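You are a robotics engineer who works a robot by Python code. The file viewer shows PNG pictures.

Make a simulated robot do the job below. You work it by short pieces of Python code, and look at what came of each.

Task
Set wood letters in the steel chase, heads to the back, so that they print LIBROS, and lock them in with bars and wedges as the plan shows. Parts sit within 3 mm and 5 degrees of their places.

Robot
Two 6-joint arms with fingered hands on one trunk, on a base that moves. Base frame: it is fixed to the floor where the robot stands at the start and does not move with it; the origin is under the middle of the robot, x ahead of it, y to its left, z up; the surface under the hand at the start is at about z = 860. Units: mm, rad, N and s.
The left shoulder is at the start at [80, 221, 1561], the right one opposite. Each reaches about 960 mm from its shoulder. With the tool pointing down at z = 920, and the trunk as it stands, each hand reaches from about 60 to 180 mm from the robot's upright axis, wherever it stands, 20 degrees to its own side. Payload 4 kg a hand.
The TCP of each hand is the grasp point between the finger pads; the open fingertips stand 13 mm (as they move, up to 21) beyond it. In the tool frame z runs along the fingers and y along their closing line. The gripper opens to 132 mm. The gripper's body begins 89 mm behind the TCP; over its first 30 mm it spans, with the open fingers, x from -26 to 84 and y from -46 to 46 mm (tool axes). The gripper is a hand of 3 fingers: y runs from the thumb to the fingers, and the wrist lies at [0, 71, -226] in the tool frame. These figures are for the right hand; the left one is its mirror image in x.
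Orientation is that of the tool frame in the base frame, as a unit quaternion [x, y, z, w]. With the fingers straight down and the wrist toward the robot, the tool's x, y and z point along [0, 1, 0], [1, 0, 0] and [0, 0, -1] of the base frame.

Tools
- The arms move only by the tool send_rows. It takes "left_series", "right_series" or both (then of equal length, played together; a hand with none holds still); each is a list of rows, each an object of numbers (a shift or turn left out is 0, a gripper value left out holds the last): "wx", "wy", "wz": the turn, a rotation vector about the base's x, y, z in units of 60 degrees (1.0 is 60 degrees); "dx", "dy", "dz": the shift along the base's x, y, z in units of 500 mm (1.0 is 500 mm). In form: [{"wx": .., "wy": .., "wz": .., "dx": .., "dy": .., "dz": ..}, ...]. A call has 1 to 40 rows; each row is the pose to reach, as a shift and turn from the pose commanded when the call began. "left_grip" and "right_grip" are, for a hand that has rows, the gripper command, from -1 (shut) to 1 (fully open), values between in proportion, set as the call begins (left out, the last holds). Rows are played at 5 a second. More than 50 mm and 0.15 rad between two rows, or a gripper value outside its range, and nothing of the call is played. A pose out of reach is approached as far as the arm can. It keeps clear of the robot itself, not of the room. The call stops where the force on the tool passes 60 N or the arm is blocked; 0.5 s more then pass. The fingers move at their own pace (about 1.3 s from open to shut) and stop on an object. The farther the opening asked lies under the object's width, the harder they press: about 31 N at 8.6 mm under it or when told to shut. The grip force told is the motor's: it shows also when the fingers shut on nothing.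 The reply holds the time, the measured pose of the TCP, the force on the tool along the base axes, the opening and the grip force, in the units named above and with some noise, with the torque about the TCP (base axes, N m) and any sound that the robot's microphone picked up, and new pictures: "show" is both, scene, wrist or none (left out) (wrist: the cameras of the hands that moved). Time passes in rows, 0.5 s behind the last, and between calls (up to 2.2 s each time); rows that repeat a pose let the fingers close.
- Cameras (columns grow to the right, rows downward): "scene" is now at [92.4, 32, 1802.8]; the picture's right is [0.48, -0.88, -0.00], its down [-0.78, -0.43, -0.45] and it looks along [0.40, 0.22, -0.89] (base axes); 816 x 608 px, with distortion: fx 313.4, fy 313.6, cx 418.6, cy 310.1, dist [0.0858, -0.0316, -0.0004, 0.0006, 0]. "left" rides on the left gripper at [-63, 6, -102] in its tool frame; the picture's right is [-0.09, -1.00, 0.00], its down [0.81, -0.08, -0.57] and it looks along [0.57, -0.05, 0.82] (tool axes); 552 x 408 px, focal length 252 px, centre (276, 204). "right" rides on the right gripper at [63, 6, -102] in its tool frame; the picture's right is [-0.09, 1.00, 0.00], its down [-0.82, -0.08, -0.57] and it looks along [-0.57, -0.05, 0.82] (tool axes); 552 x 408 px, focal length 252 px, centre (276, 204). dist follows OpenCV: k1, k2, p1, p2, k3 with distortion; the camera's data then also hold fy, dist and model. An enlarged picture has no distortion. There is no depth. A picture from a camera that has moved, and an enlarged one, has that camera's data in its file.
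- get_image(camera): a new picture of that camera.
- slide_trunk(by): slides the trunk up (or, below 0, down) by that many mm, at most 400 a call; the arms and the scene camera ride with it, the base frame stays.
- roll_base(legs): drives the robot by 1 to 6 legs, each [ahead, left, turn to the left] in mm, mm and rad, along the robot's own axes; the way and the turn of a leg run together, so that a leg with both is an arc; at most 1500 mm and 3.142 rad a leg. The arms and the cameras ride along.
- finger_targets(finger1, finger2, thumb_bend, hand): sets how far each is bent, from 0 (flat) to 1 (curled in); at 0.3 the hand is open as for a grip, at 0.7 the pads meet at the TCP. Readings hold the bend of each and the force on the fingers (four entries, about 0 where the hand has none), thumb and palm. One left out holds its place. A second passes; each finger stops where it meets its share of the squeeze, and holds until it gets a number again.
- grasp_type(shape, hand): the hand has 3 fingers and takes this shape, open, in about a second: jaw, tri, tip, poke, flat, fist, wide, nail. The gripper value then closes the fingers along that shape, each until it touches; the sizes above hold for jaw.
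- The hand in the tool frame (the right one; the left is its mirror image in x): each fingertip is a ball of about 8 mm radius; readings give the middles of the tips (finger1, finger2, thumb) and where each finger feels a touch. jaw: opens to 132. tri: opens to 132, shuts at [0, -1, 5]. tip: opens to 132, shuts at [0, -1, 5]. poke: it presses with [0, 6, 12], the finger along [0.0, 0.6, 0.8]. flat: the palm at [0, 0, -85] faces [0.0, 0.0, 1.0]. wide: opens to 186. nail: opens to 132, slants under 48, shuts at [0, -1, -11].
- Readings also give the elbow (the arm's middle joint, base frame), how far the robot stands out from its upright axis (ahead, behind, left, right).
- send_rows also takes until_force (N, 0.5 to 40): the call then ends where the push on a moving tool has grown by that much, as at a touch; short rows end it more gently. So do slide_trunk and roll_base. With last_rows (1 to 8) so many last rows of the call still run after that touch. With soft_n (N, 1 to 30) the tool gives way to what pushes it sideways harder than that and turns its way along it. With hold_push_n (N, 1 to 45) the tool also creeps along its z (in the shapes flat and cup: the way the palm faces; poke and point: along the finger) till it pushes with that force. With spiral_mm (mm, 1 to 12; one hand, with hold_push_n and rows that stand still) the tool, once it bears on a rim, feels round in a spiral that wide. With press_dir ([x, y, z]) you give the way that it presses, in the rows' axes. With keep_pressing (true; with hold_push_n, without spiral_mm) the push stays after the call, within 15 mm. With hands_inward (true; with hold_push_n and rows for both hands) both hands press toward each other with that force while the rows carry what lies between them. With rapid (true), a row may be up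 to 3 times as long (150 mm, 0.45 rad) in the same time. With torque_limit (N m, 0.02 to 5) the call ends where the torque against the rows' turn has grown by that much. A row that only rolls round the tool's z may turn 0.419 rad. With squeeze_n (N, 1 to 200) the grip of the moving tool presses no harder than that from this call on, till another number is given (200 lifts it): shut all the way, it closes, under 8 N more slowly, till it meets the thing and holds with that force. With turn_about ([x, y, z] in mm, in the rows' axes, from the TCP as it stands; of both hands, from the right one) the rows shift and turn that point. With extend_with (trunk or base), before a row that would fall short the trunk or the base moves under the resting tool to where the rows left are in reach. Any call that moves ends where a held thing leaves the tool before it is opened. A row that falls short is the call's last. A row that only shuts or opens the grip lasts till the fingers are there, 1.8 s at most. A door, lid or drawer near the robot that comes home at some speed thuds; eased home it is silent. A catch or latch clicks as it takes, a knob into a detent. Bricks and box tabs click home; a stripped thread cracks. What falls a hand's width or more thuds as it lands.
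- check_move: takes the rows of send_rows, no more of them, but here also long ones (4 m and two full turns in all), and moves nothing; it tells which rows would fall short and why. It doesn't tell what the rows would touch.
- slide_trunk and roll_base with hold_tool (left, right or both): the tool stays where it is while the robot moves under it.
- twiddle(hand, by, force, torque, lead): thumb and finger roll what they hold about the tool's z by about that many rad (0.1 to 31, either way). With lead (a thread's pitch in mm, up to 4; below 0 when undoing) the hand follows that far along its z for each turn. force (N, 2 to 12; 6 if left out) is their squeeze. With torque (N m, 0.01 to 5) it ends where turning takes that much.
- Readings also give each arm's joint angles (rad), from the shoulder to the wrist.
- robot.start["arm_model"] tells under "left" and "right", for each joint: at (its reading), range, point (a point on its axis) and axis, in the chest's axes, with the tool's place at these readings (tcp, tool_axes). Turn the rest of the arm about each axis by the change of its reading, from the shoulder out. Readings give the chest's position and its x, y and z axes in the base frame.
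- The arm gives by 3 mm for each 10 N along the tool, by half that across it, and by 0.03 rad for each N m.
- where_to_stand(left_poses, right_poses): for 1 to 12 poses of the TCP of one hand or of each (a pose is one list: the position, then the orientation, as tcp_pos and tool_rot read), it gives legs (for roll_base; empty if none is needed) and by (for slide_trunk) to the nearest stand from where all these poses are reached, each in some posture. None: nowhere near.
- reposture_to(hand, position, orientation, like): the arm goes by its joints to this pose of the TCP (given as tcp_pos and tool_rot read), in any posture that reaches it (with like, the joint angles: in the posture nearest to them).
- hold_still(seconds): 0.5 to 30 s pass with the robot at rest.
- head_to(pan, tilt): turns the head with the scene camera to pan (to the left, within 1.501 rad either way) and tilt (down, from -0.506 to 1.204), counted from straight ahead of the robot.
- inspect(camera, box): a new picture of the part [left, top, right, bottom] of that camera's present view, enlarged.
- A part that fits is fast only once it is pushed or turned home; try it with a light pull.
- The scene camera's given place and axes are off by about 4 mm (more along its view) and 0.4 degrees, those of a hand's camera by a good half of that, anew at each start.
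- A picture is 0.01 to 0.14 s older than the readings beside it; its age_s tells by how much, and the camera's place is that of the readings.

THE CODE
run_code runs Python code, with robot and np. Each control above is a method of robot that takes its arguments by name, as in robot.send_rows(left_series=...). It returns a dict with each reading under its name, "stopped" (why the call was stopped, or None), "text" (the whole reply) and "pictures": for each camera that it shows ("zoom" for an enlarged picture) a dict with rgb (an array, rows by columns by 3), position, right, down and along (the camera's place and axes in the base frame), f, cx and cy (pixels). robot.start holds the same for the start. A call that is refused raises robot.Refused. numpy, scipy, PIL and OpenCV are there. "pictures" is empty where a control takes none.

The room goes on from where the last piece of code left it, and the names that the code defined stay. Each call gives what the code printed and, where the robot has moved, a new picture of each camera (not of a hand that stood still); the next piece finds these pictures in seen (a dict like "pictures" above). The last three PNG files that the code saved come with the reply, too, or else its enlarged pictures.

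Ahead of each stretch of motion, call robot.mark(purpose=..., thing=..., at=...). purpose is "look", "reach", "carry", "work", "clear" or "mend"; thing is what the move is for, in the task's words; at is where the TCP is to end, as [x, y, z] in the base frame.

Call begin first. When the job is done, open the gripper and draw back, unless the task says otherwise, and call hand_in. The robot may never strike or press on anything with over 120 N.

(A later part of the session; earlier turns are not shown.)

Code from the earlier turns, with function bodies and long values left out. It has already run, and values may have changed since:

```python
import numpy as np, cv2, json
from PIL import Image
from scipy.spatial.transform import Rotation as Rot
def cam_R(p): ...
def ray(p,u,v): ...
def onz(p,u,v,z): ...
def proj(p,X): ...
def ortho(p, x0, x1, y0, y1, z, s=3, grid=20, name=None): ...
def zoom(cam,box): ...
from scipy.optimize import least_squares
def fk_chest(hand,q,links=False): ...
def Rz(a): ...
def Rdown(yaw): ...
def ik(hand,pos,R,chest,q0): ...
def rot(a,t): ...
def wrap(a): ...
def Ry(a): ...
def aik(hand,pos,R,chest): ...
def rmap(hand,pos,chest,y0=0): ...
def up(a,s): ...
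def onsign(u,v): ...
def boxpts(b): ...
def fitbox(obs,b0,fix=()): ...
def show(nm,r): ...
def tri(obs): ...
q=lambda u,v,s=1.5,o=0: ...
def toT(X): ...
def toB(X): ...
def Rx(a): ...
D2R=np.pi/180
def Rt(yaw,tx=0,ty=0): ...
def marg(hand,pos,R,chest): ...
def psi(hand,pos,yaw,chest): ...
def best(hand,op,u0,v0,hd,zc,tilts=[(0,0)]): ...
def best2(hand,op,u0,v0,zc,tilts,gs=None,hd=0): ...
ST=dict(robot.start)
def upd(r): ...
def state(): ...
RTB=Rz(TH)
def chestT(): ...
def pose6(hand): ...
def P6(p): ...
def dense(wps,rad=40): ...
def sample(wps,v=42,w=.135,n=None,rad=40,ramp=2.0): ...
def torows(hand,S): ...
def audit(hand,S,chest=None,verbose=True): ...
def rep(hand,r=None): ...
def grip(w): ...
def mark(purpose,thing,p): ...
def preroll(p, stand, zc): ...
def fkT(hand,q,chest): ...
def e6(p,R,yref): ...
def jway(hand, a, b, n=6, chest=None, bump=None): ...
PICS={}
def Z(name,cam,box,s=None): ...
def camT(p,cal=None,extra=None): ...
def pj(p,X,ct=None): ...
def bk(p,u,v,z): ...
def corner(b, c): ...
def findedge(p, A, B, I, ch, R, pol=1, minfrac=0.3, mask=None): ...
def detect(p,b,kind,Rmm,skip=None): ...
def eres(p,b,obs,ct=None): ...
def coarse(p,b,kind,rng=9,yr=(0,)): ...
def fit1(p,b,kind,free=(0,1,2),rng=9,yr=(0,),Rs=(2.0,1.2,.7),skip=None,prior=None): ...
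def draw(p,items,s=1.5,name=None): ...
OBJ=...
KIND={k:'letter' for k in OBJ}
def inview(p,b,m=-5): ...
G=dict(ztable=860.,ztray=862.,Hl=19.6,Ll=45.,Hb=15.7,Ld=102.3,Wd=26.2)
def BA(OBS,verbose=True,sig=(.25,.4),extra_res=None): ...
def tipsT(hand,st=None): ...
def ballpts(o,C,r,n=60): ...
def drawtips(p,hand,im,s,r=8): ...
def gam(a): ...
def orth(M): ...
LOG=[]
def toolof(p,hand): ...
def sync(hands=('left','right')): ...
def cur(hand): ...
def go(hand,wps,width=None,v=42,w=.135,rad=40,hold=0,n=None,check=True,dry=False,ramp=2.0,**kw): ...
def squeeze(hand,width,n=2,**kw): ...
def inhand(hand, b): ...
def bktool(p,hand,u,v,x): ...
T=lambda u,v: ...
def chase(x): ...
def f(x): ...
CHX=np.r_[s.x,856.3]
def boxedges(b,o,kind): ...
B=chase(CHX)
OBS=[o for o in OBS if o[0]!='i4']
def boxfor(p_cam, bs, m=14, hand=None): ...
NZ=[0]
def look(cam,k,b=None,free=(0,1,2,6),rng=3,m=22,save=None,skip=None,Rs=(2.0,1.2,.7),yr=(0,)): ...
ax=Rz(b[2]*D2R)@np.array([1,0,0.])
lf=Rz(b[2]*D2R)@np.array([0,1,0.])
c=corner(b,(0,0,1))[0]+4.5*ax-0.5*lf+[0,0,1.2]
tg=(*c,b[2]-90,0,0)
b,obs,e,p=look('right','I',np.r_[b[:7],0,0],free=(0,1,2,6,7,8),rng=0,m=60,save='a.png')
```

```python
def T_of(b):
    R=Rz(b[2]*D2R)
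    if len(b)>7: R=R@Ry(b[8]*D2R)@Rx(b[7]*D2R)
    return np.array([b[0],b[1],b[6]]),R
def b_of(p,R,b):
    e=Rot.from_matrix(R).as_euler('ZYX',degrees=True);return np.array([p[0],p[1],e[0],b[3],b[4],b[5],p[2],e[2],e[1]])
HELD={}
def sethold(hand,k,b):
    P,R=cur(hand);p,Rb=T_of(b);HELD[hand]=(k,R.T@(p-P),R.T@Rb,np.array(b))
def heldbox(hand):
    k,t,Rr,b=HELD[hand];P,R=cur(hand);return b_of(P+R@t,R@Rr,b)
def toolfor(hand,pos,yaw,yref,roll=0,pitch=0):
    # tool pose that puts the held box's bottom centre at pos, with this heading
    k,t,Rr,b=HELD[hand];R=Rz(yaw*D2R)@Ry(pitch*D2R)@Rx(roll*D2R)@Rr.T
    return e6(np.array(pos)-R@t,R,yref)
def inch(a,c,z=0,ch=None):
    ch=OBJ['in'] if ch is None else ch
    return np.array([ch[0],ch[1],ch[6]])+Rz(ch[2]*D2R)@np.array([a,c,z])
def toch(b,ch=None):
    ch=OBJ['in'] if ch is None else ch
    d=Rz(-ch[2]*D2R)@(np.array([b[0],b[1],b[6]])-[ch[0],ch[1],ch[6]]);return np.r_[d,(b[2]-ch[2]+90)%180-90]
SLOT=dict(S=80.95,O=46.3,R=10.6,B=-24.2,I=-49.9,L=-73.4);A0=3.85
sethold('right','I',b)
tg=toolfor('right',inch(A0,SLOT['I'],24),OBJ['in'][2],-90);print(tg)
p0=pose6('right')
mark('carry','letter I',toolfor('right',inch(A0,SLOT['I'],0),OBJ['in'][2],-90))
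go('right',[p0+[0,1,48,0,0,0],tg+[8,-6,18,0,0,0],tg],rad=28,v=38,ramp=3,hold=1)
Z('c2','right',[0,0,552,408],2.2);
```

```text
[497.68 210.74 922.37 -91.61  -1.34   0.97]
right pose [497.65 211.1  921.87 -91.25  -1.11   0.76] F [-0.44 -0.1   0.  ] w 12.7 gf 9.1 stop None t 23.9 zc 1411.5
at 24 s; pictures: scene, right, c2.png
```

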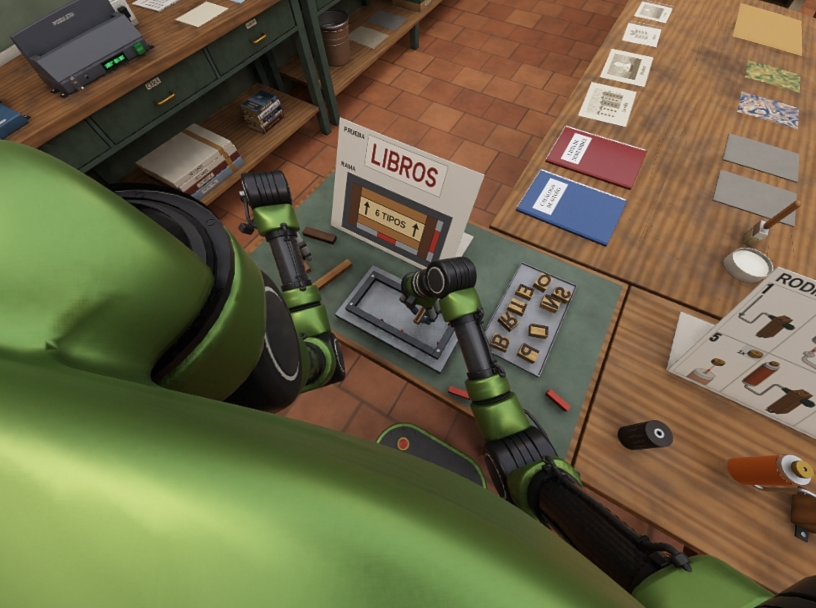

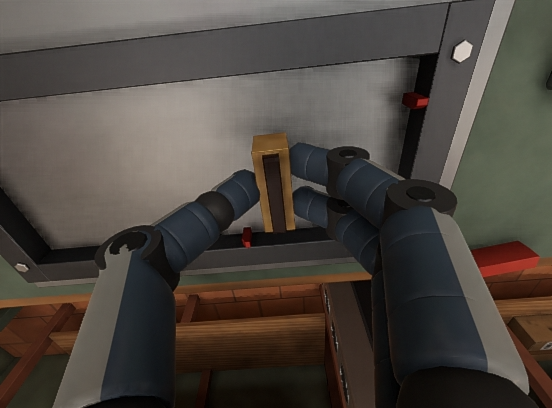

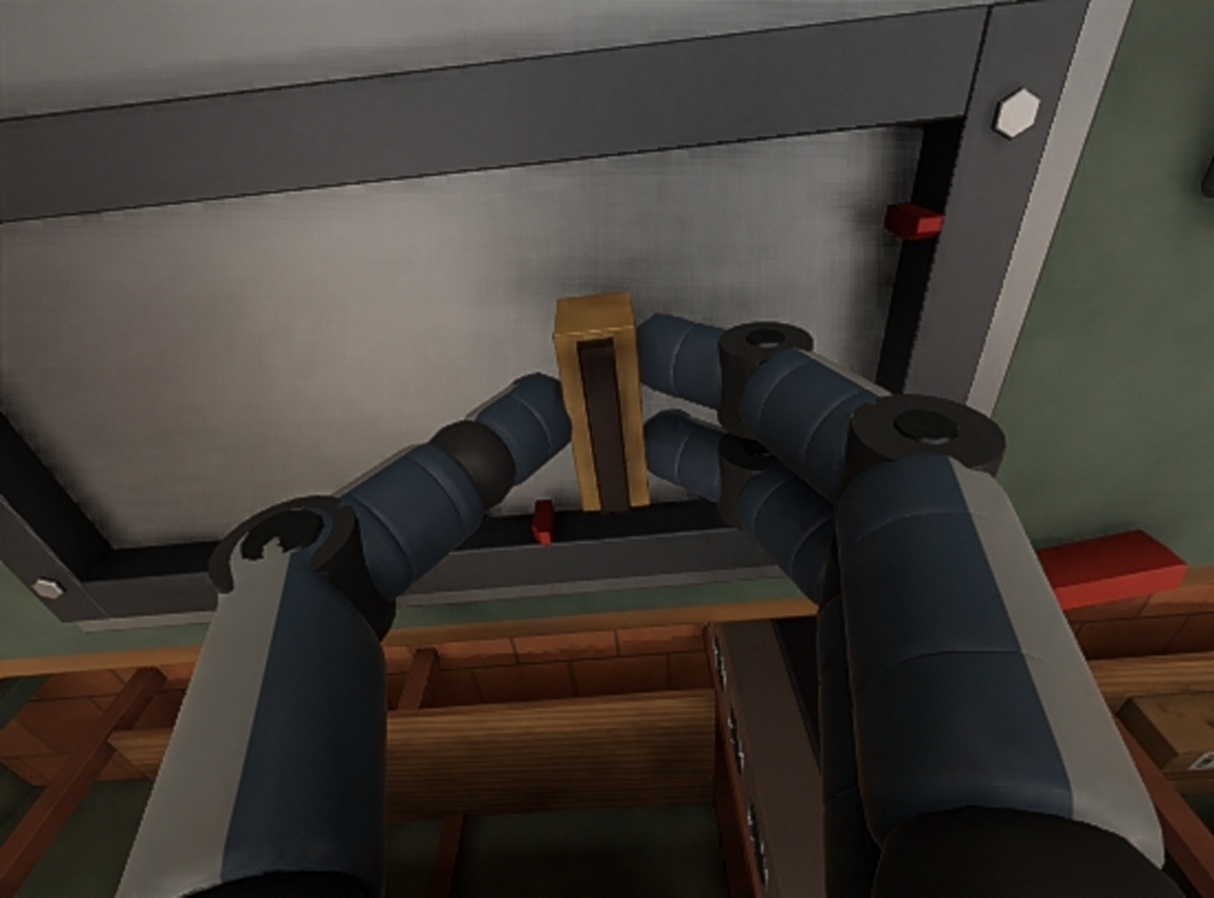

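```python
def fingerballs(hand,p):
    P,R=toolof(p,hand);out=[]
    for t in p.get('tips',ST[hand+'_fingertips']):
        sg=np.sign(t[1]);y=abs(t[1]);x=round(t[0]/12)*12
        ch=[(np.array([x,t[1],5]),10.5),(np.array([x,sg*(y+16*(1-(y-14)/75)),-9.5-(y-14)*.09]),12.5),(np.array([x,sg*(39+.4*y),-42]),15.5),(np.array([x,sg*35,-100]),16)]
        for (a,ra),(b,rb) in zip(ch[:-1],ch[1:]):
            for s in np.linspace(0,1,7): out.append(np.r_[P+R@(a+(b-a)*s),ra+(rb-ra)*s])
    return np.array(out)
OCC=[]
def hidden(p,X,me=None):
    o=camT(p)[0];D=X-o;L=np.linalg.norm(D,axis=1);D=D/L[:,None];h=np.zeros(len(X),bool)
    if p['cam']!='scene':
        if '_fb' not in p: p['_fb']=fingerballs(p['cam'],p)
        C=p['_fb'];t=np.clip(D@(C[:,:3]-o).T,0,L[:,None]);d=np.linalg.norm(o+t[...,None]*D[:,None]-C[None,:,:3],axis=2);h|=(d<C[:,3]).any(1)
    for b in OCC:
        if me is not None and np.linalg.norm(np.array(b[:2])-me[:2])<6 and abs(b[3]-me[3])<3: continue
        c,R=T_of(b);oo=R.T@(o-c);dd=D@R;dd[np.abs(dd)<1e-9]=1e-9;H=b[5]+(3 if 18<b[5]<19.8 else 0)
        t1=(np.array([-b[3]/2-.8,-b[4]/2-.8,0])-oo)/dd;t2=(np.array([b[3]/2+.8,b[4]/2+.8,H+.5])-oo)/dd
        tn=np.minimum(t1,t2).max(1);tf=np.maximum(t1,t2).min(1);h|=(tn<tf)&(tn<L+1.5)&(tf>0)
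    return h
def detect(p,b,kind,Rmm,skip=None):
    ct=camT(p);out=[];H,W=p['rgb'].shape[:2]
    for a,c,ch,i in boxedges(b,ct[0],kind):
        if skip and skip(a,c): continue
        X=np.linspace(*corner(b,[a,c]),160);ok=(X-ct[0])@ct[1][2]>20;uv=pj(p,X,ct)
        ok&=(uv[:,0]>4)&(uv[:,0]<W-5)&(uv[:,1]>4)&(uv[:,1]<H-5)
        if ok.sum()<4: continue
        ok[ok]=~hidden(p,X[ok],np.array(b))
        if ok.sum()<4: continue
        j=np.where(ok)[0];A,B=uv[j[0]],uv[j[-1]];mid=X[j].mean(0)
        n3=corner(b,i)[0]-X[0];e=(X[-1]-X[0])/np.linalg.norm(X[-1]-X[0]);n3-=e*(n3@e);I=pj(p,mid+n3/np.linalg.norm(n3),ct)[0]
        sj=np.linalg.norm(uv[j[0]:j[-1]+1]-A,axis=1)/max(np.linalg.norm(B-A),1e-6);okj=ok[j[0]:j[-1]+1].astype(float)
        px=p['f']/((mid-ct[0])@ct[1][2])
        f=findedge(p,A,B,I,ch,max(2.5,Rmm*px),mask=lambda s:np.interp(s,sj,okj)>.99)
        if f: out.append((a,c,f[0],f[1]))
    return out
_Z=Z
def Z(name,cam,box,s=None):
    p=_Z(name,cam,box,s)
    if cam!='scene': p['tips']=ST[cam+'_fingertips']
    return p
def fitchase(p,free=(0,1,2,6),Rs=(3.5,1.5,.8),dims=False,verbose=True):
    b0=np.r_[OBJ['in'][:7],0,0];b=b0.copy();free=list(free)+([3,4,5] if dims else [])
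    def two(b):
        o=b.copy();o[3]=b[3]+G['wall']*2;o[4]=b[4]+G['wall']*2;return {'in':b,'out':o}
    for Rm in Rs:
        ob={k:detect(p,v,k,Rm) for k,v in two(b).items()}
        def f(v):
            c=b.copy();c[free]=v;return np.r_[np.concatenate([eres(p,bb,ob[k])*(1 if k=='in' else .5) for k,bb in two(c).items()]),(v-b0[free])*np.array([.1 if i<7 else 1.5 for i in free])]
        s=least_squares(f,b[free],loss='soft_l1',f_scale=.5);b[free]=s.x
    e=np.sqrt(np.mean(eres(p,b,ob['in'])**2))
    if verbose: print('chase',b,{k:len(v) for k,v in ob.items()},'e %.2f'%e)
    return b,ob,two(b)
G['wall']=17.6
hb,obs,e,p=look('right','I',heldbox('right'),free=(0,1,2,6,7,8),rng=0);print(inhand('right',hb));sethold('right','I',hb)
OCC=[hb];p=PICS['c2'];p['tips']=ST['right_fingertips']
ch,ob,tw=fitchase(p,free=(0,1,2,6,7,8));print(toch(hb,ch))
ch2,ob,tw=fitchase(p,free=(0,1,2,6,7,8),dims=True);print(toch(hb,ch2))
Image.fromarray(gam(draw(p,[(tw[k],ob[k]) for k in tw],2.2))).save('a.png')
```

```text
look right I [495.38 211.06  -0.66  44.87  15.74  19.41 902.24   0.41  -0.65] 7 e 0.22
(array([-2.5 ,  0.23,  0.19]), array([ 1.  , -0.01,  0.  ]), array([ 0.  ,  0.03, -1.  ]))
chase [492.2  260.01  -1.26 105.08 251.89  15.66 879.54  -0.03  -0.08] {'in': 7, 'out': 4} e 0.33
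[  4.25 -48.87  22.71   0.6 ]
chase [493.12 259.19  -1.24 103.29 248.41  15.02 881.7   -0.03   0.06] {'in': 7, 'out': 4} e 0.17
[  3.3  -48.07  20.54   0.59]
at 24 s; pictures: a.png
```

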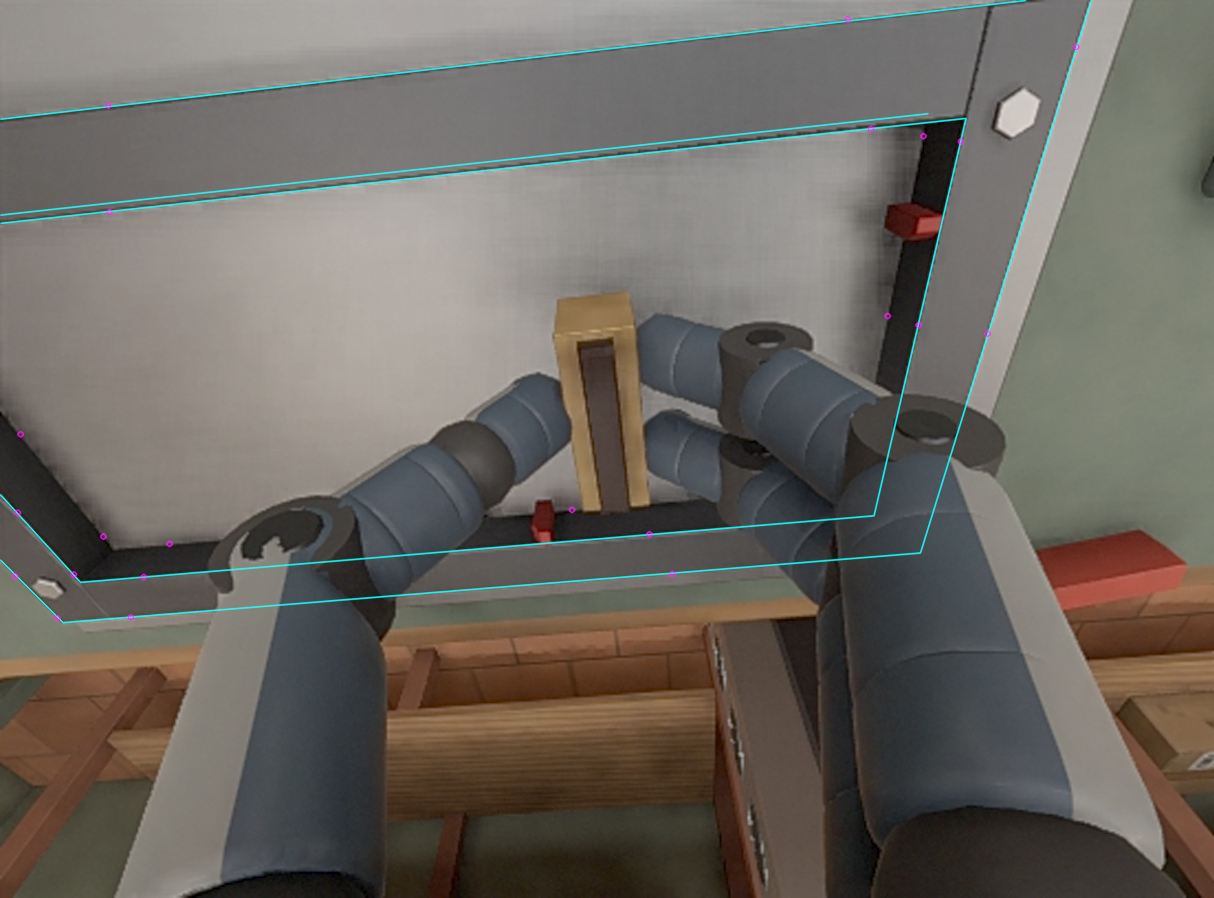

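```python
for k in ob: OBS.append(('c2',k,ob[k]))
tg=toolfor('right',inch(A0,SLOT['I'],-0.4,ch),ch[2],-90);print(tg)
r=go('right',[tg],v=9,hold=2,ramp=2);print(toT(ST['right_mean force']))
def survey(hand,rng=0,save=None,k=None):
    global OCC
    hb=heldbox(hand);k=HELD[hand][0];OCC=[OBJ[j] for j in PLACED]
    hb,obs,e,p=look(hand,k,hb,free=(0,1,2,6,7,8),rng=rng)
    if e<1.0 and len(obs)>=4: sethold(hand,k,hb)
    else: print('HELD FIT POOR');hb=heldbox(hand)
    OCC=OCC+[hb];NZ[0]+=1;pc=Z('k%d'%NZ[0],hand,[0,0,552,408])
    ch,ob,tw=fitchase(pc,free=(0,1,2,6,7,8));print('in chase',toch(hb,ch),'tilt',hb[7:],'in hand',inhand(hand,hb)[0])
    if save: Image.fromarray(gam(draw(pc,[(tw[j],ob[j]) for j in tw]+[(hb,None)],2.2))).save(save)
    return hb,ch,pc,ob
PLACED=[]
hb,ch,pc,ob=survey('right')
```

```text
[497.45 210.19 898.74 -91.84  -1.53   0.11]
right pose [498.23 209.66 899.94 -92.08  -1.31   0.23] F [0.41 0.   1.5 ] w 13.5 gf 8.8 stop None t 25.4 zc 1411.5
[0.04 0.16 1.47]
look right I [495.56 209.56  -1.66  44.87  15.74  19.41 880.45  -0.33   0.44] 7 e 0.25
chase [492.03 260.33  -1.22 105.08 251.89  15.66 879.96   0.04  -0.1 ] {'in': 6, 'out': 3} e 0.35
in chase [  4.62 -50.68   0.49  -0.44] tilt [-0.33  0.44] in hand [-2.51  0.08  0.07]
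at 25 s; pictures: scene, right, 115_zoom.png, 116_zoom.png
```

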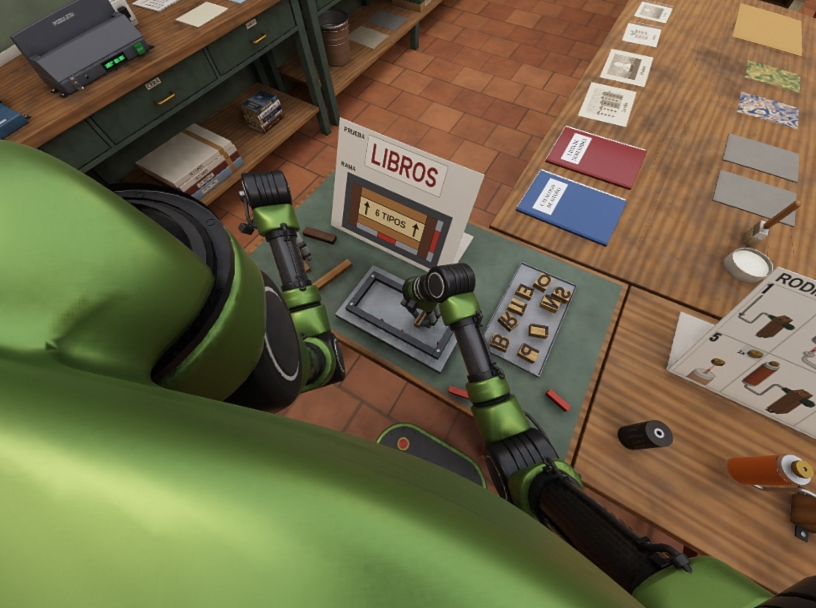

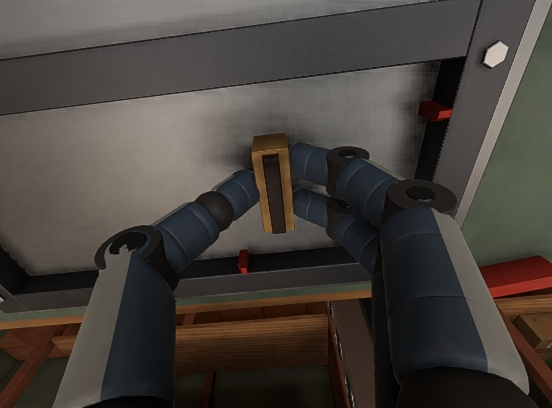

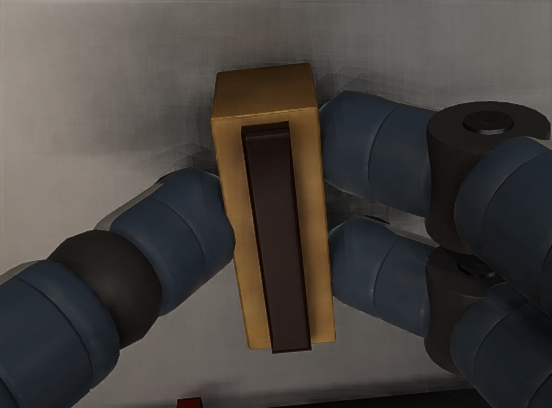

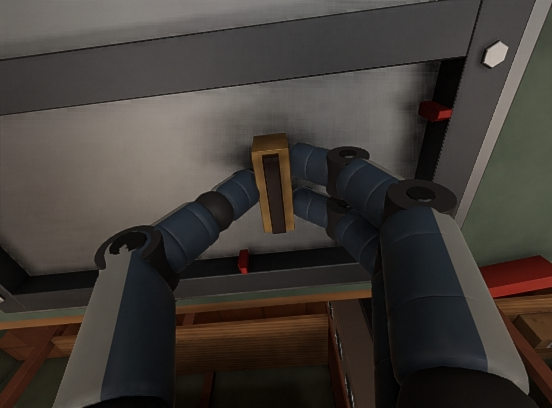

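```python
cp,cR=chestT();print(cp)
def zscan(hand,pos,yaw,tx=0,ty=0,stand=None):
    c=cp if stand is None else stand
    return ' '.join('%5.2f'%max(-.99,marg(hand,pos,Rt(yaw,tx,ty),(np.array([c[0],c[1],z]),np.eye(3)))[0]) for z in range(1400,1590,20))
print(' '*22,' '.join('%5d'%z for z in range(1400,1590,20)))
for k,g in [('B',0),('B',180),('R',0),('R',180),('L',0),('O',180),('S',0)]:
    b=OBJ[k];print(k,'%4d pick           '%g,zscan('right',(b[0],b[1],884),b[2]+g))
    gg=180 if k=='S' else g;print(k,'%4d place          '%gg,zscan('right',inch(A0,SLOT[k],20),gg-1.2))
    print(k,'%4d place+25       '%gg,zscan('right',inch(A0,SLOT[k],45),gg-1.2))
def topview(p,b,z,s=10):
    H,W=int(52*s),int(42*s);a=(H/2-np.arange(H)-.5)/s;c=(W/2-np.arange(W)-.5)/s;A,C=np.meshgrid(a,c,indexing='ij')
    X=np.array([b[0],b[1],z])+np.stack([A.ravel(),C.ravel(),0*A.ravel()],1)@Rz(b[2]*D2R).T;uv=pj(p,X).astype(np.float32)
    return cv2.remap(np.ascontiguousarray(p['rgb']),uv[:,0].reshape(H,W),uv[:,1].reshape(H,W),cv2.INTER_CUBIC)
OCC=[];row=[];row2=[]
for k in 'SORBIL':
    p=PICS['u3'];b2=fit1(p,OBJ[k],'letter',rng=0)[0];t=topview(p,b2,b2[6]+b2[5]+3,6);row.append(t);row2.append(((t.astype(int)+t[::-1,::-1])//2).astype(np.uint8))
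Image.fromarray(np.vstack([np.hstack(row),np.hstack(row2),np.hstack(row)[:,::-1]])).save('a.png')
```

```text
[  88.81   11.46 1411.5 ]
                        1400  1420  1440  1460  1480  1500  1520  1540  1560  1580
B    0 pick             0.35  0.40  0.44  0.49  0.53  0.58  0.63  0.67  0.72  0.77
B    0 place           -0.09 -0.04  0.01  0.07  0.14  0.22  0.05 -0.99 -0.99 -0.99
B    0 place+25        -0.15 -0.10 -0.05 -0.00  0.06  0.12  0.20  0.13 -0.99 -0.99
B  180 pick            -0.16 -0.11 -0.07 -0.02  0.02  0.07  0.12  0.17  0.23  0.29
B  180 place            0.54  0.58  0.63  0.67  0.72  0.77  0.79  0.71  0.61  0.49
B  180 place+25         0.48  0.52  0.57  0.62  0.66  0.71  0.76  0.81  0.73  0.63
R    0 pick             0.60  0.65  0.70  0.75  0.80  0.84  0.87  0.86  0.80  0.75
R    0 place           -0.00  0.06  0.12  0.20 -0.99 -0.99 -0.99 -0.99 -0.99 -0.99
R    0 place+25        -0.06 -0.01  0.04  0.10  0.18  0.07 -0.99 -0.99 -0.99 -0.99
R  180 pick            -0.25 -0.20 -0.15 -0.10 -0.04  0.02  0.09  0.17  0.26 -0.99
R  180 place            0.56  0.60  0.65  0.70  0.75  0.70  0.61  0.51  0.38  0.19
R  180 place+25         0.50  0.55  0.59  0.64  0.69  0.74  0.72  0.64  0.54  0.41
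L    0 pick             0.15  0.19  0.23  0.28  0.32  0.37  0.42  0.47  0.52  0.58
L    0 place           -0.19 -0.15 -0.10 -0.05  0.01  0.07  0.14  0.21  0.21 -0.99
L    0 place+25        -0.25 -0.20 -0.16 -0.11 -0.06 -0.00  0.05  0.12  0.19  0.26
O  180 pick             0.45  0.47  0.50  0.53  0.57  0.46  0.33  0.12 -0.99 -0.99
O  180 place            0.60  0.64  0.69  0.66  0.57  0.48  0.35  0.17 -0.99 -0.99
O  180 place+25         0.54  0.58  0.63  0.68  0.68  0.60  0.50  0.39  0.23 -0.99
S    0 pick             0.23  0.29  0.24 -0.07 -0.99 -0.99 -0.99 -0.99 -0.99 -0.99
S  180 place            0.65  0.58  0.50  0.41  0.28  0.06 -0.99 -0.99 -0.99 -0.99
S  180 place+25         0.59  0.64  0.60  0.53  0.43  0.32  0.14 -0.99 -0.99 -0.99
at 25 s; pictures: a.png
```

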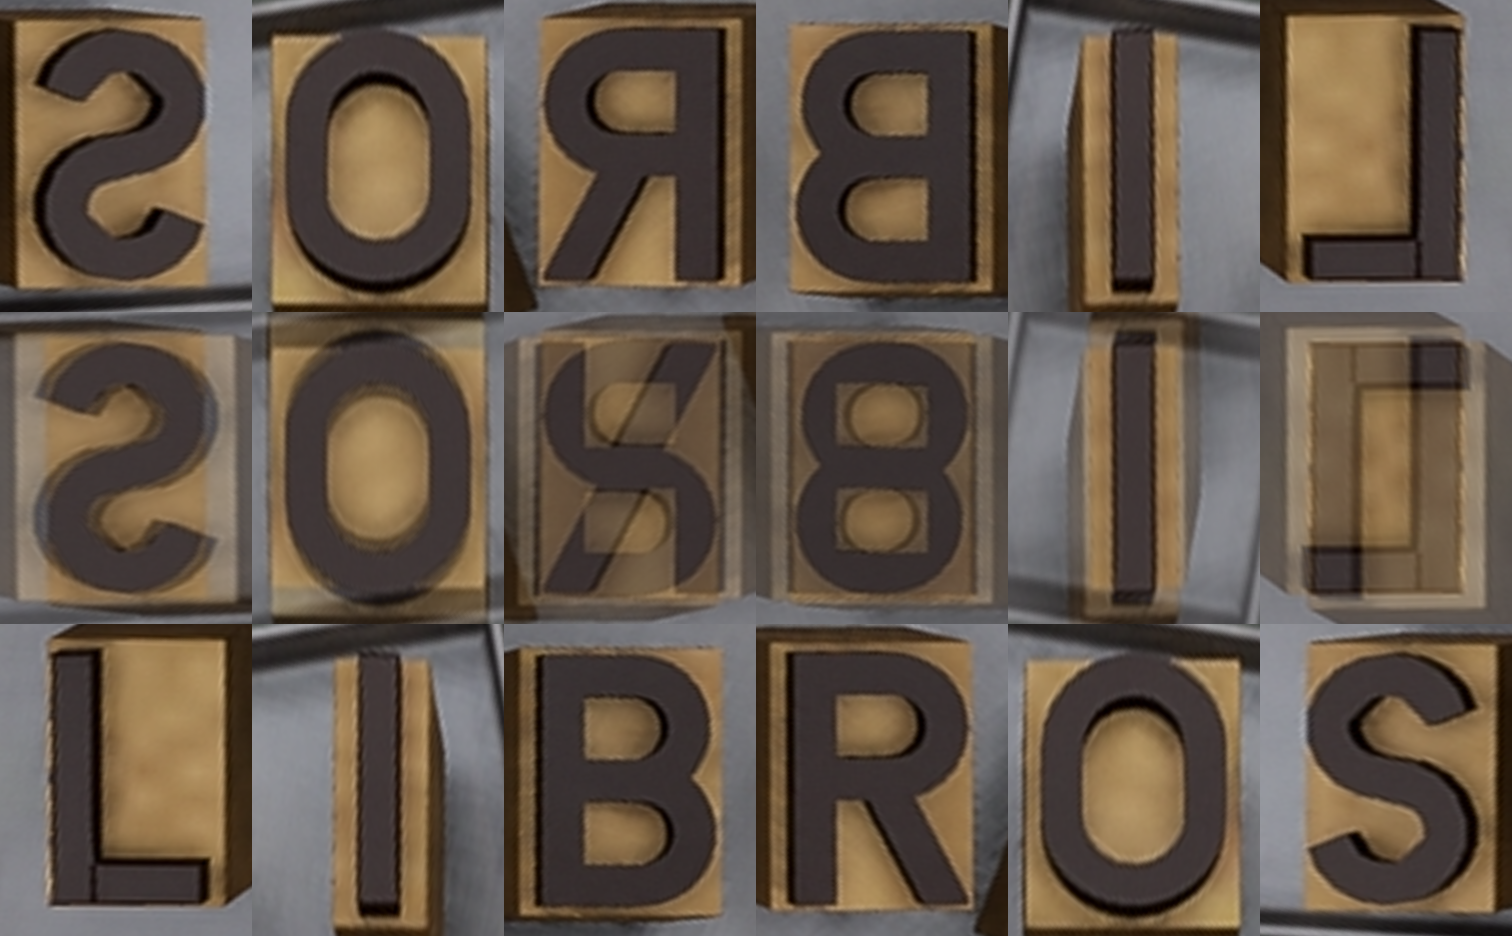

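```python
OBJ['I']=hb[:7].copy();OBJ['I'][:2]=inch(*toch(hb,ch)[:2])[:2];OBJ['I'][6]=OBJ['in'][6];PLACED.append('I')
OBS=[o for o in OBS if o[1]!='I' or True]
OBS0=list(OBS);OBJ0={k:np.array(v) for k,v in OBJ.items()}
mark('clear','letter I',pose6('right')+[0,0,90,0,0,0])
squeeze('right',30,n=1)
r=upd(robot.slide_trunk(by=90));sync();rep('right')
b=OBJ['B'];tg=(b[0],b[1],922,b[2],0,0)
mark('reach','letter B',(b[0],b[1],885))
go('right',[(b[0]-10,b[1]+40,965,b[2],0,0),tg],width=54,rad=60,ramp=3,hold=1)
OCC=[OBJ[k] for k in 'RTELPONS']
b,obs,e,p=look('right','B',m=50,save='a.png');print(inhand('right',b))
OCC=[];bi=look('scene','I',free=(0,1,2),rng=3)[0];print(toch(bi))
```

```text
right pose [497.56 210.68 898.65 -92.16  -1.46   0.21] F [ 0.63 -0.78 -0.3 ] w 29.5 gf 0.1 stop None t 26.6 zc 1411.4
  tips [[12.4, 21.7, 4.7], [-11.7, 21.6, 4.9], [0.3, -23.5, 4.2]] forces [0.0, 0.0, 0.0, 0.0, 0.0, 0.0]
right pose [497.89 209.39 987.23 -92.12  -1.42   0.23] F [ 0.68  0.24 -0.1 ] w 30.0 gf 0.0 stop None t 28.2 zc 1500.0
right pose [543.78  -1.45 923.22 -86.78  -0.26  -0.13] F [0.15 0.17 0.1 ] w 53.5 gf 0.1 stop None t 30.6 zc 1500.1
look right B [543.46  -2.47 -86.68  44.87  33.95  19.41 863.91] 7 e 0.36
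(array([-0.29,  0.83, 39.9 ]), array([0., 1., 0.]), array([-0.,  0., -1.]))
look scene I [495.14 210.1   -1.65  44.87  15.74  19.41 879.  ] 8 e 0.33
[  3.85 -50.43   0.    -0.48]
at 31 s; pictures: scene, right, left, a.png
```

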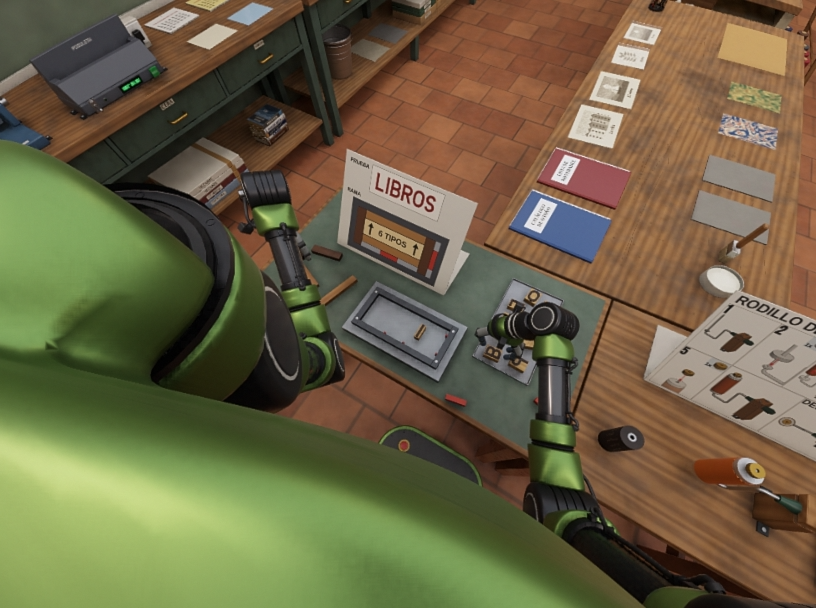

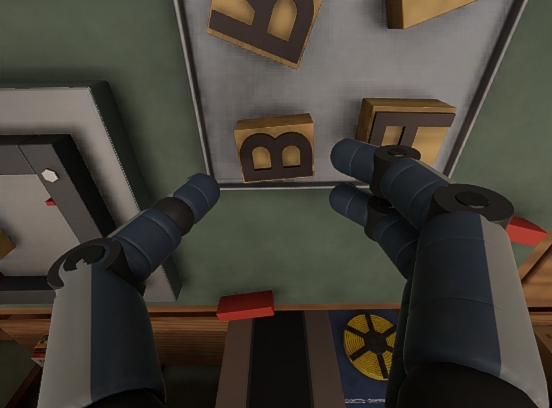

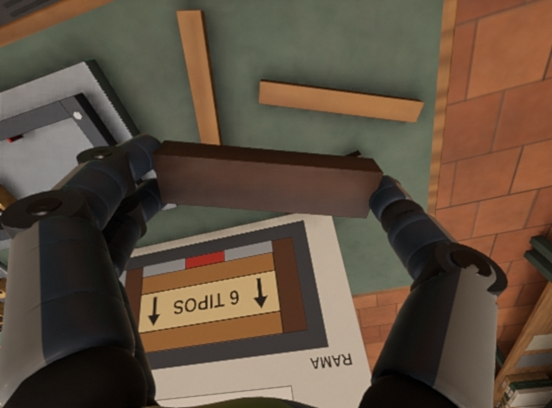

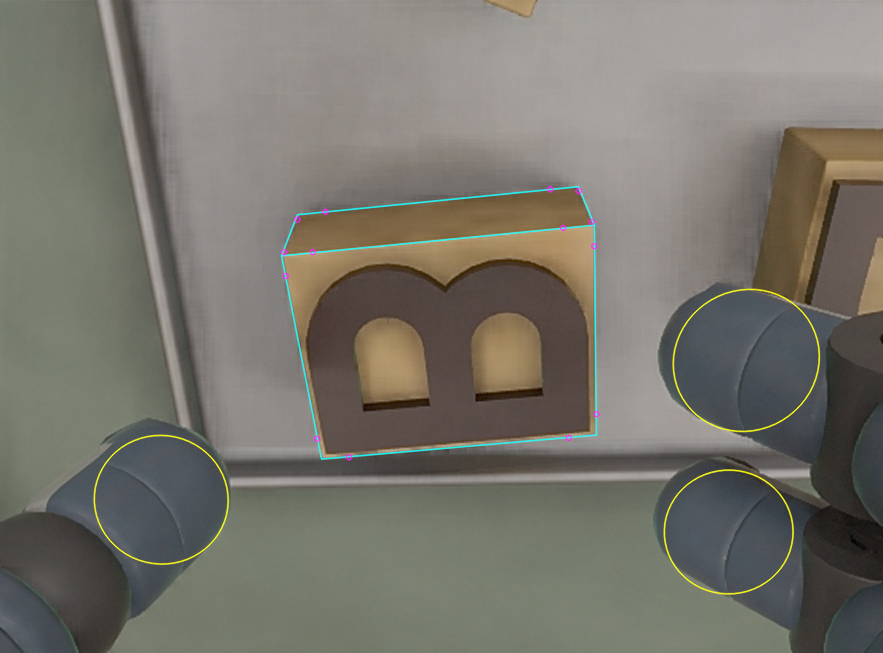

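```python
def pick(hand,k,b,yaw,dz=1.0,off=(0,0),sq=10,v=14,via=None,width=None):
    global OCC
    c=corner(b,(0,0,1))[0]+[0,0,dz]-Rt(yaw)@np.array([off[0],off[1],0]);tg=(*c,yaw,0,0);p0=pose6(hand)
    wps=([(c[0],c[1],c[2]+min(18,(p0[2]-c[2])*.6),yaw,0,0)] if via is None else via)+[tg]
    go(hand,wps,v=v,rad=12,width=width)
    print('  finger forces',ST[hand+'_finger forces'],ST.get(hand+'_touch') if max(ST[hand+'_finger forces'])>.5 else '')
    b2,obs,e,p=look(hand,k,b,rng=0);ih=inhand(hand,b2);print('  before closing',ih)
    return b2,ih
def close(hand,k,b,sq=10):
    squeeze(hand,0,n=1,squeeze_n=sq);print('  touch',ST.get(hand+'_touch'))
    b2,obs,e,p=look(hand,k,np.r_[b[:7],0,0],free=(0,1,2,6,7,8),rng=0,m=50,save='a.png');print('  held',inhand(hand,b2));sethold(hand,k,b2);return b2
OBJ['I'][:3]=bi[:3]
OCC=[OBJ[k] for k in 'RTELPONS']
b,ih=pick('right','B',b,b[2])
if abs(ih[0][0])<2 and abs(ih[0][1])<2.5 and -2.5<ih[0][2]<2.2: b=close('right','B',b)
```

```text
right pose [542.48  -2.72 885.32 -86.85   0.27   0.01] F [-0.82  0.41  0.4 ] w 53.5 gf 0.1 stop None t 32.2 zc 1500.1
  finger forces [0.0, 0.0, 0.0, 0.1, 0.0, 0.0] 
look right B [543.42  -1.62 -86.69  44.87  33.95  19.41 864.93] 7 e 0.50
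  before closing (array([ 1.  , -1.04,  0.98]), array([ 0.,  1., -0.]), array([ 0., -0., -1.]))
right pose [542.56  -2.55 885.5  -86.84   0.26   0.03] F [-0.58 -0.27 -0.4 ] w 41.4 gf 9.7 stop None t 33.6 zc 1500.1
  tips [[12.5, 28.6, 5.2], [-11.9, 28.5, 5.0], [-0.5, -29.3, 3.3]] forces [4.7, 4.7, 0.0, 0.1, 9.5, 0.0]
  touch [[11.9, 22.2, 4.6], [-11.6, 22.9, 5.1], [-0.3, -23.3, 2.5]]
look right B [543.29  -1.9  -86.62  44.87  33.95  19.41 865.67  -0.26   1.6 ] 7 e 0.31
  held (array([ 0.85, -0.06,  0.42]), array([0.  , 1.  , 0.02]), array([ 0.01,  0.02, -1.  ]))
at 34 s; pictures: scene, right, a.png
```

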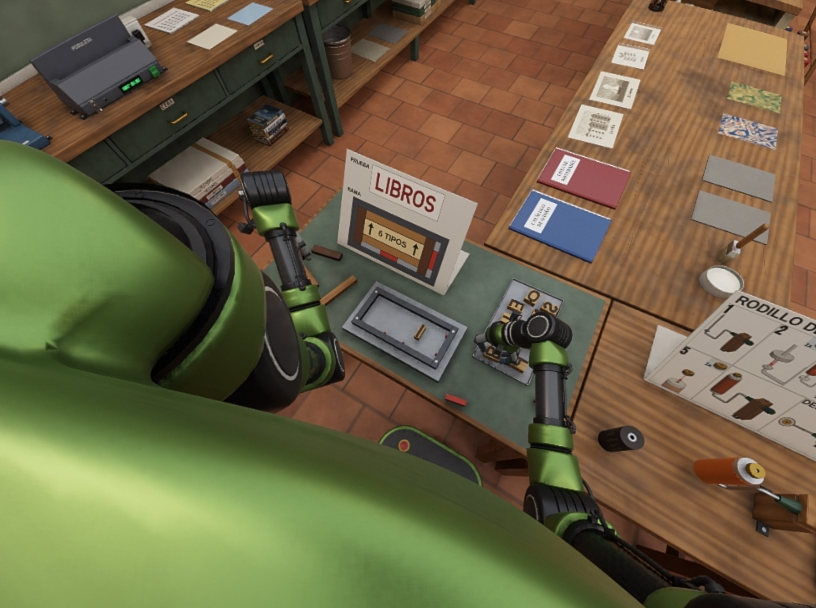

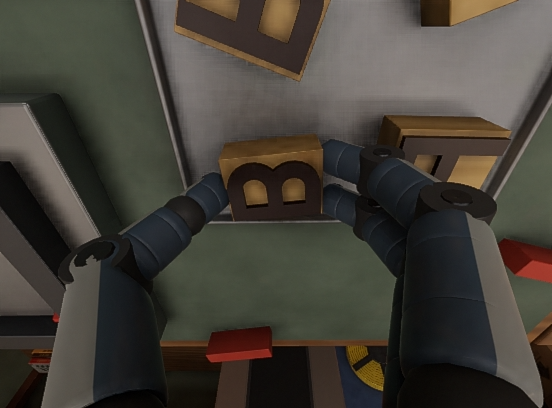

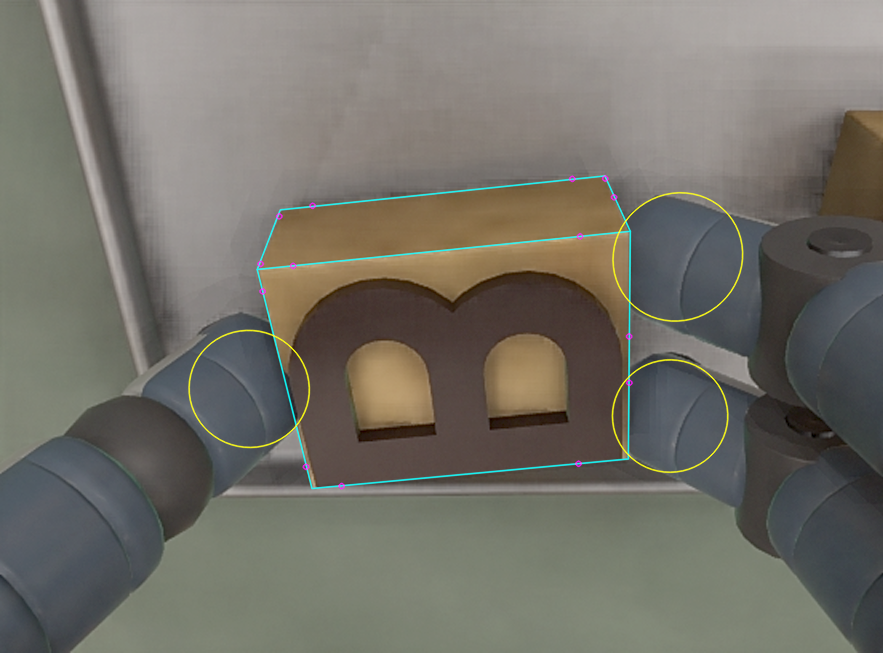

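```python
def carry(hand,k,c,yref,a=None,side=3,h=25,lift=48,thing=None,mid=None,dry=False):
    a=A0 if a is None else a
    tg=toolfor(hand,inch(a,c+side,h),OBJ['in'][2]+HEADK.get(k,0),yref);p0=pose6(hand)
    w=[p0+[0,0,lift,0,0,0]]+(mid or [])+[tg+[0,0,9,0,0,0],tg]
    if dry: return go(hand,w,dry=True,rad=28,v=38,ramp=3)
    mark('carry',thing or 'letter '+k,toolfor(hand,inch(a,c,0),OBJ['in'][2]+HEADK.get(k,0),yref))
    return go(hand,w,rad=28,v=38,ramp=3,hold=1)
HEADK={}
SLOT['I']=-50.5;SLOT['B']=-24.8;A0=4.0
S=carry('right','B',SLOT['B'],0,dry=True);print(S[-6:])
```

```text
right 16 rows; margins [0.57 0.53 0.45 0.4  0.36 0.32 0.27 0.24 0.2  0.17 0.14 0.12 0.1  0.1  0.11 0.13] 
  max dq [0.04 0.06 0.   0.11 0.03 0.07 0.1 ] q end [-0.84  0.67  0.    0.77  0.53 -1.88  0.91]
min margin 0.10 every row is in reach
[[509.05 170.15 933.02 -25.46  -0.89   0.22]
 [505.14 190.3  932.96 -18.29  -1.02   0.25]
 [501.22 210.46 932.91 -11.13  -1.15   0.27]
 [497.96 227.26 932.26  -5.16  -1.27   0.29]
 [496.01 237.34 929.5   -1.58  -1.33   0.3 ]
 [495.9  237.87 923.83  -1.39  -1.34   0.3 ]]
at 34 s; pictures: scene
```

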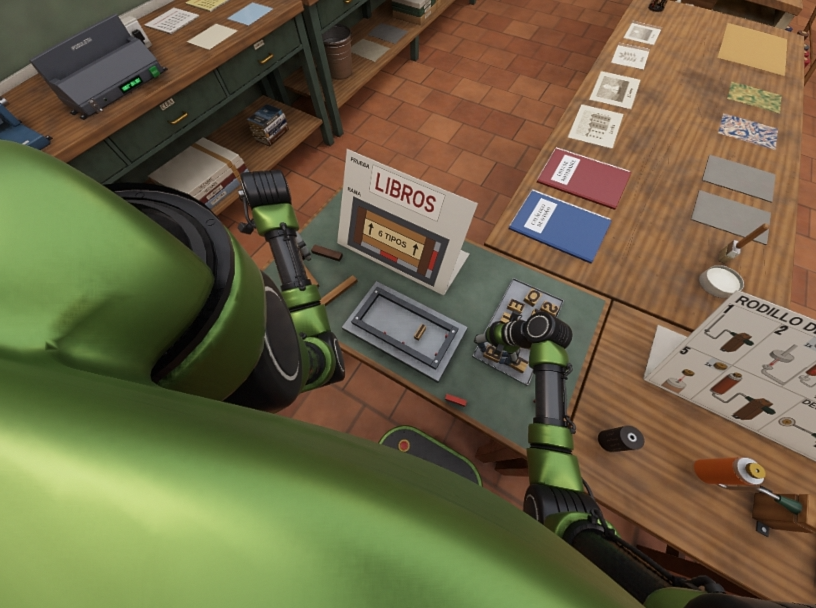

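```python
carry('right','B',SLOT['B'],0)
hb,ch,pc,ob=survey('right',save='a.png')
```

```text
right pose [495.25 237.69 923.45  -1.15  -1.46   0.12] F [-0.05 -0.19 -0.9 ] w 41.5 gf 10.1 stop None t 37.5 zc 1500.1
look right B [495.34 238.17  -0.74  44.87  33.95  19.41 903.79  -1.08  -0.61] 7 e 2.11
HELD FIT POOR
chase [492.7  261.06  -1.22 105.08 251.89  15.66 880.45  -0.1    0.12] {'in': 6, 'out': 3} e 0.24
in chase [  3.05 -22.52  23.16   0.29] tilt [-0.18 -0.12] in hand [ 0.85 -0.06  0.42]
at 37 s; pictures: scene, right, a.png
```

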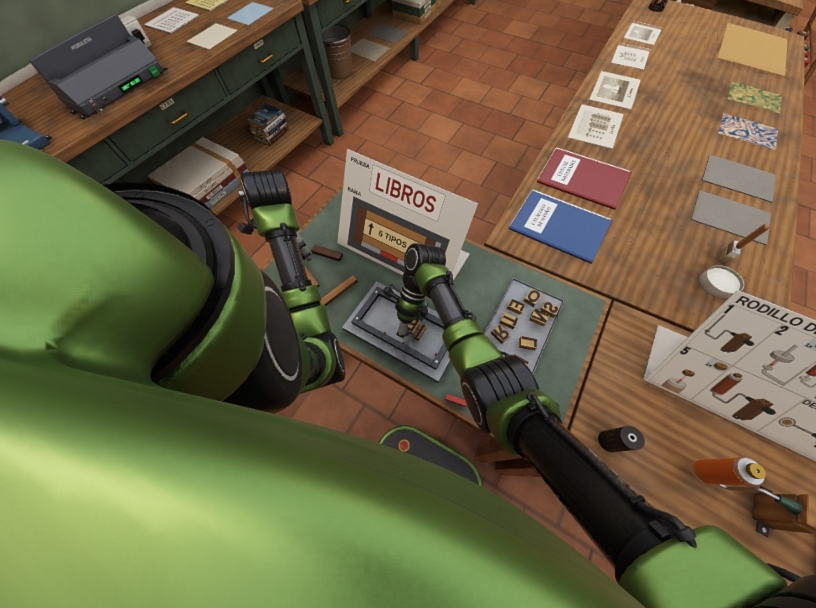

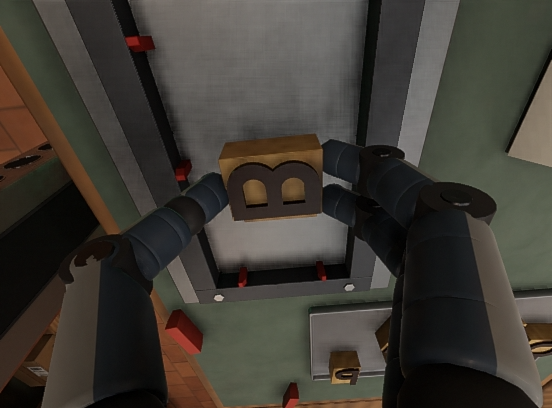

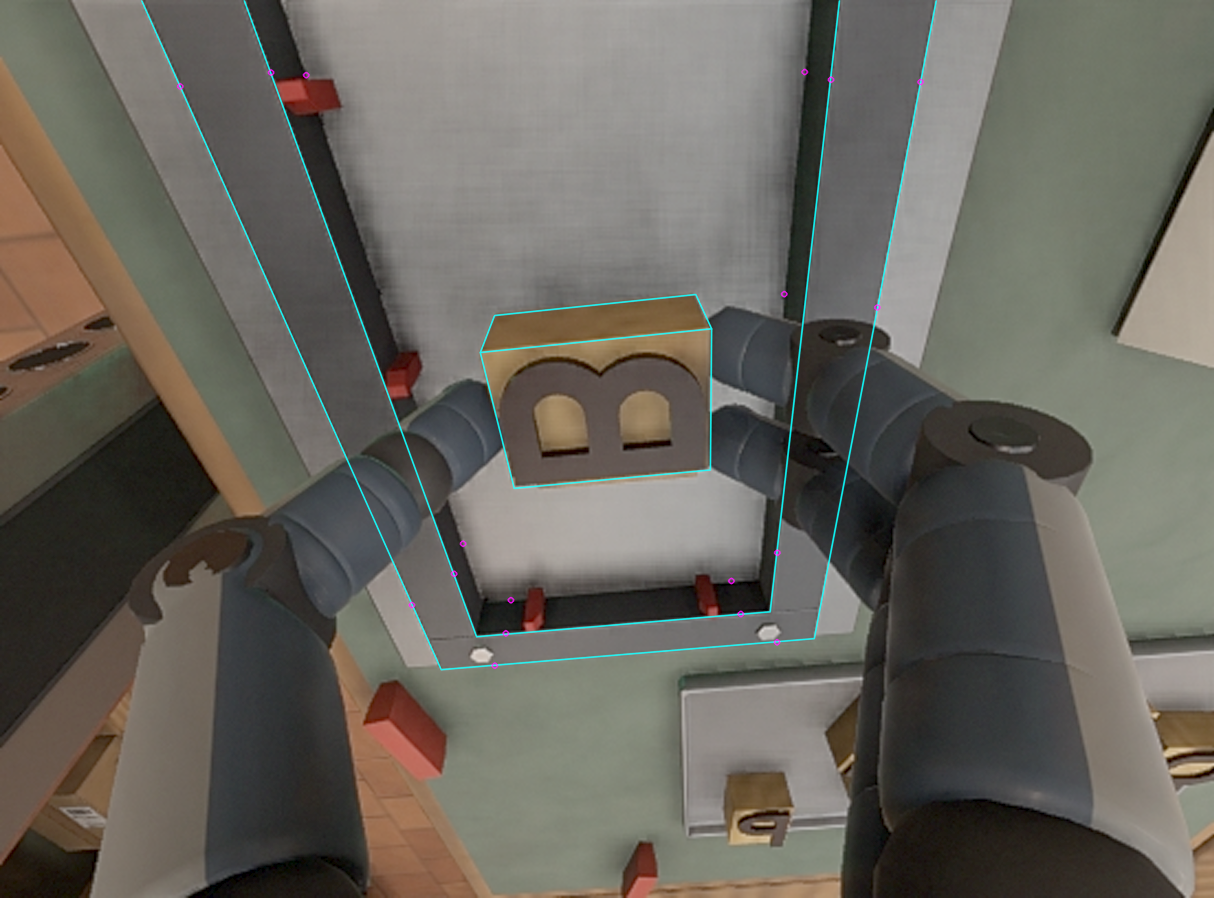

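```python
def setdown(hand,k,c,ch,yref,a=None,side=2.0,dz=-.3):
    a=A0 if a is None else a;y=ch[2]+HEADK.get(k,0)
    tg=toolfor(hand,inch(a,c,dz,ch),y,yref);v=toolfor(hand,inch(a,c+side,5,ch),y,yref)
    go(hand,[v,tg],v=8,rad=4,hold=2);print('  mean force',toT(ST[hand+'_mean force']))
setdown('right','B',-24.7,ch,0)
hb,ch,pc,ob=survey('right')
Z('v1','right',[190,110,360,260],2)
Z('v2','scene',[395,305,445,350],1.2);
```

```text
right pose [497.23 234.98 899.7   -1.2   -1.14   0.45] F [-0.85  1.14  2.3 ] w 41.6 gf 9.9 stop None t 38.9 zc 1500.2
  mean force [0.07 0.59 1.18]
look right B [497.08 235.83  -1.    44.87  33.95  19.41 879.82  -0.13   0.08] 6 e 0.43
chase [493.11 260.18  -1.25 105.08 251.89  15.66 879.35  -0.21   0.08] {'in': 6, 'out': 3} e 0.29
in chase [  4.5  -24.26   0.47   0.24] tilt [-0.13  0.08] in hand [ 0.89 -0.15  0.47]
at 39 s; pictures: scene, right, v1.png, v2.png
```

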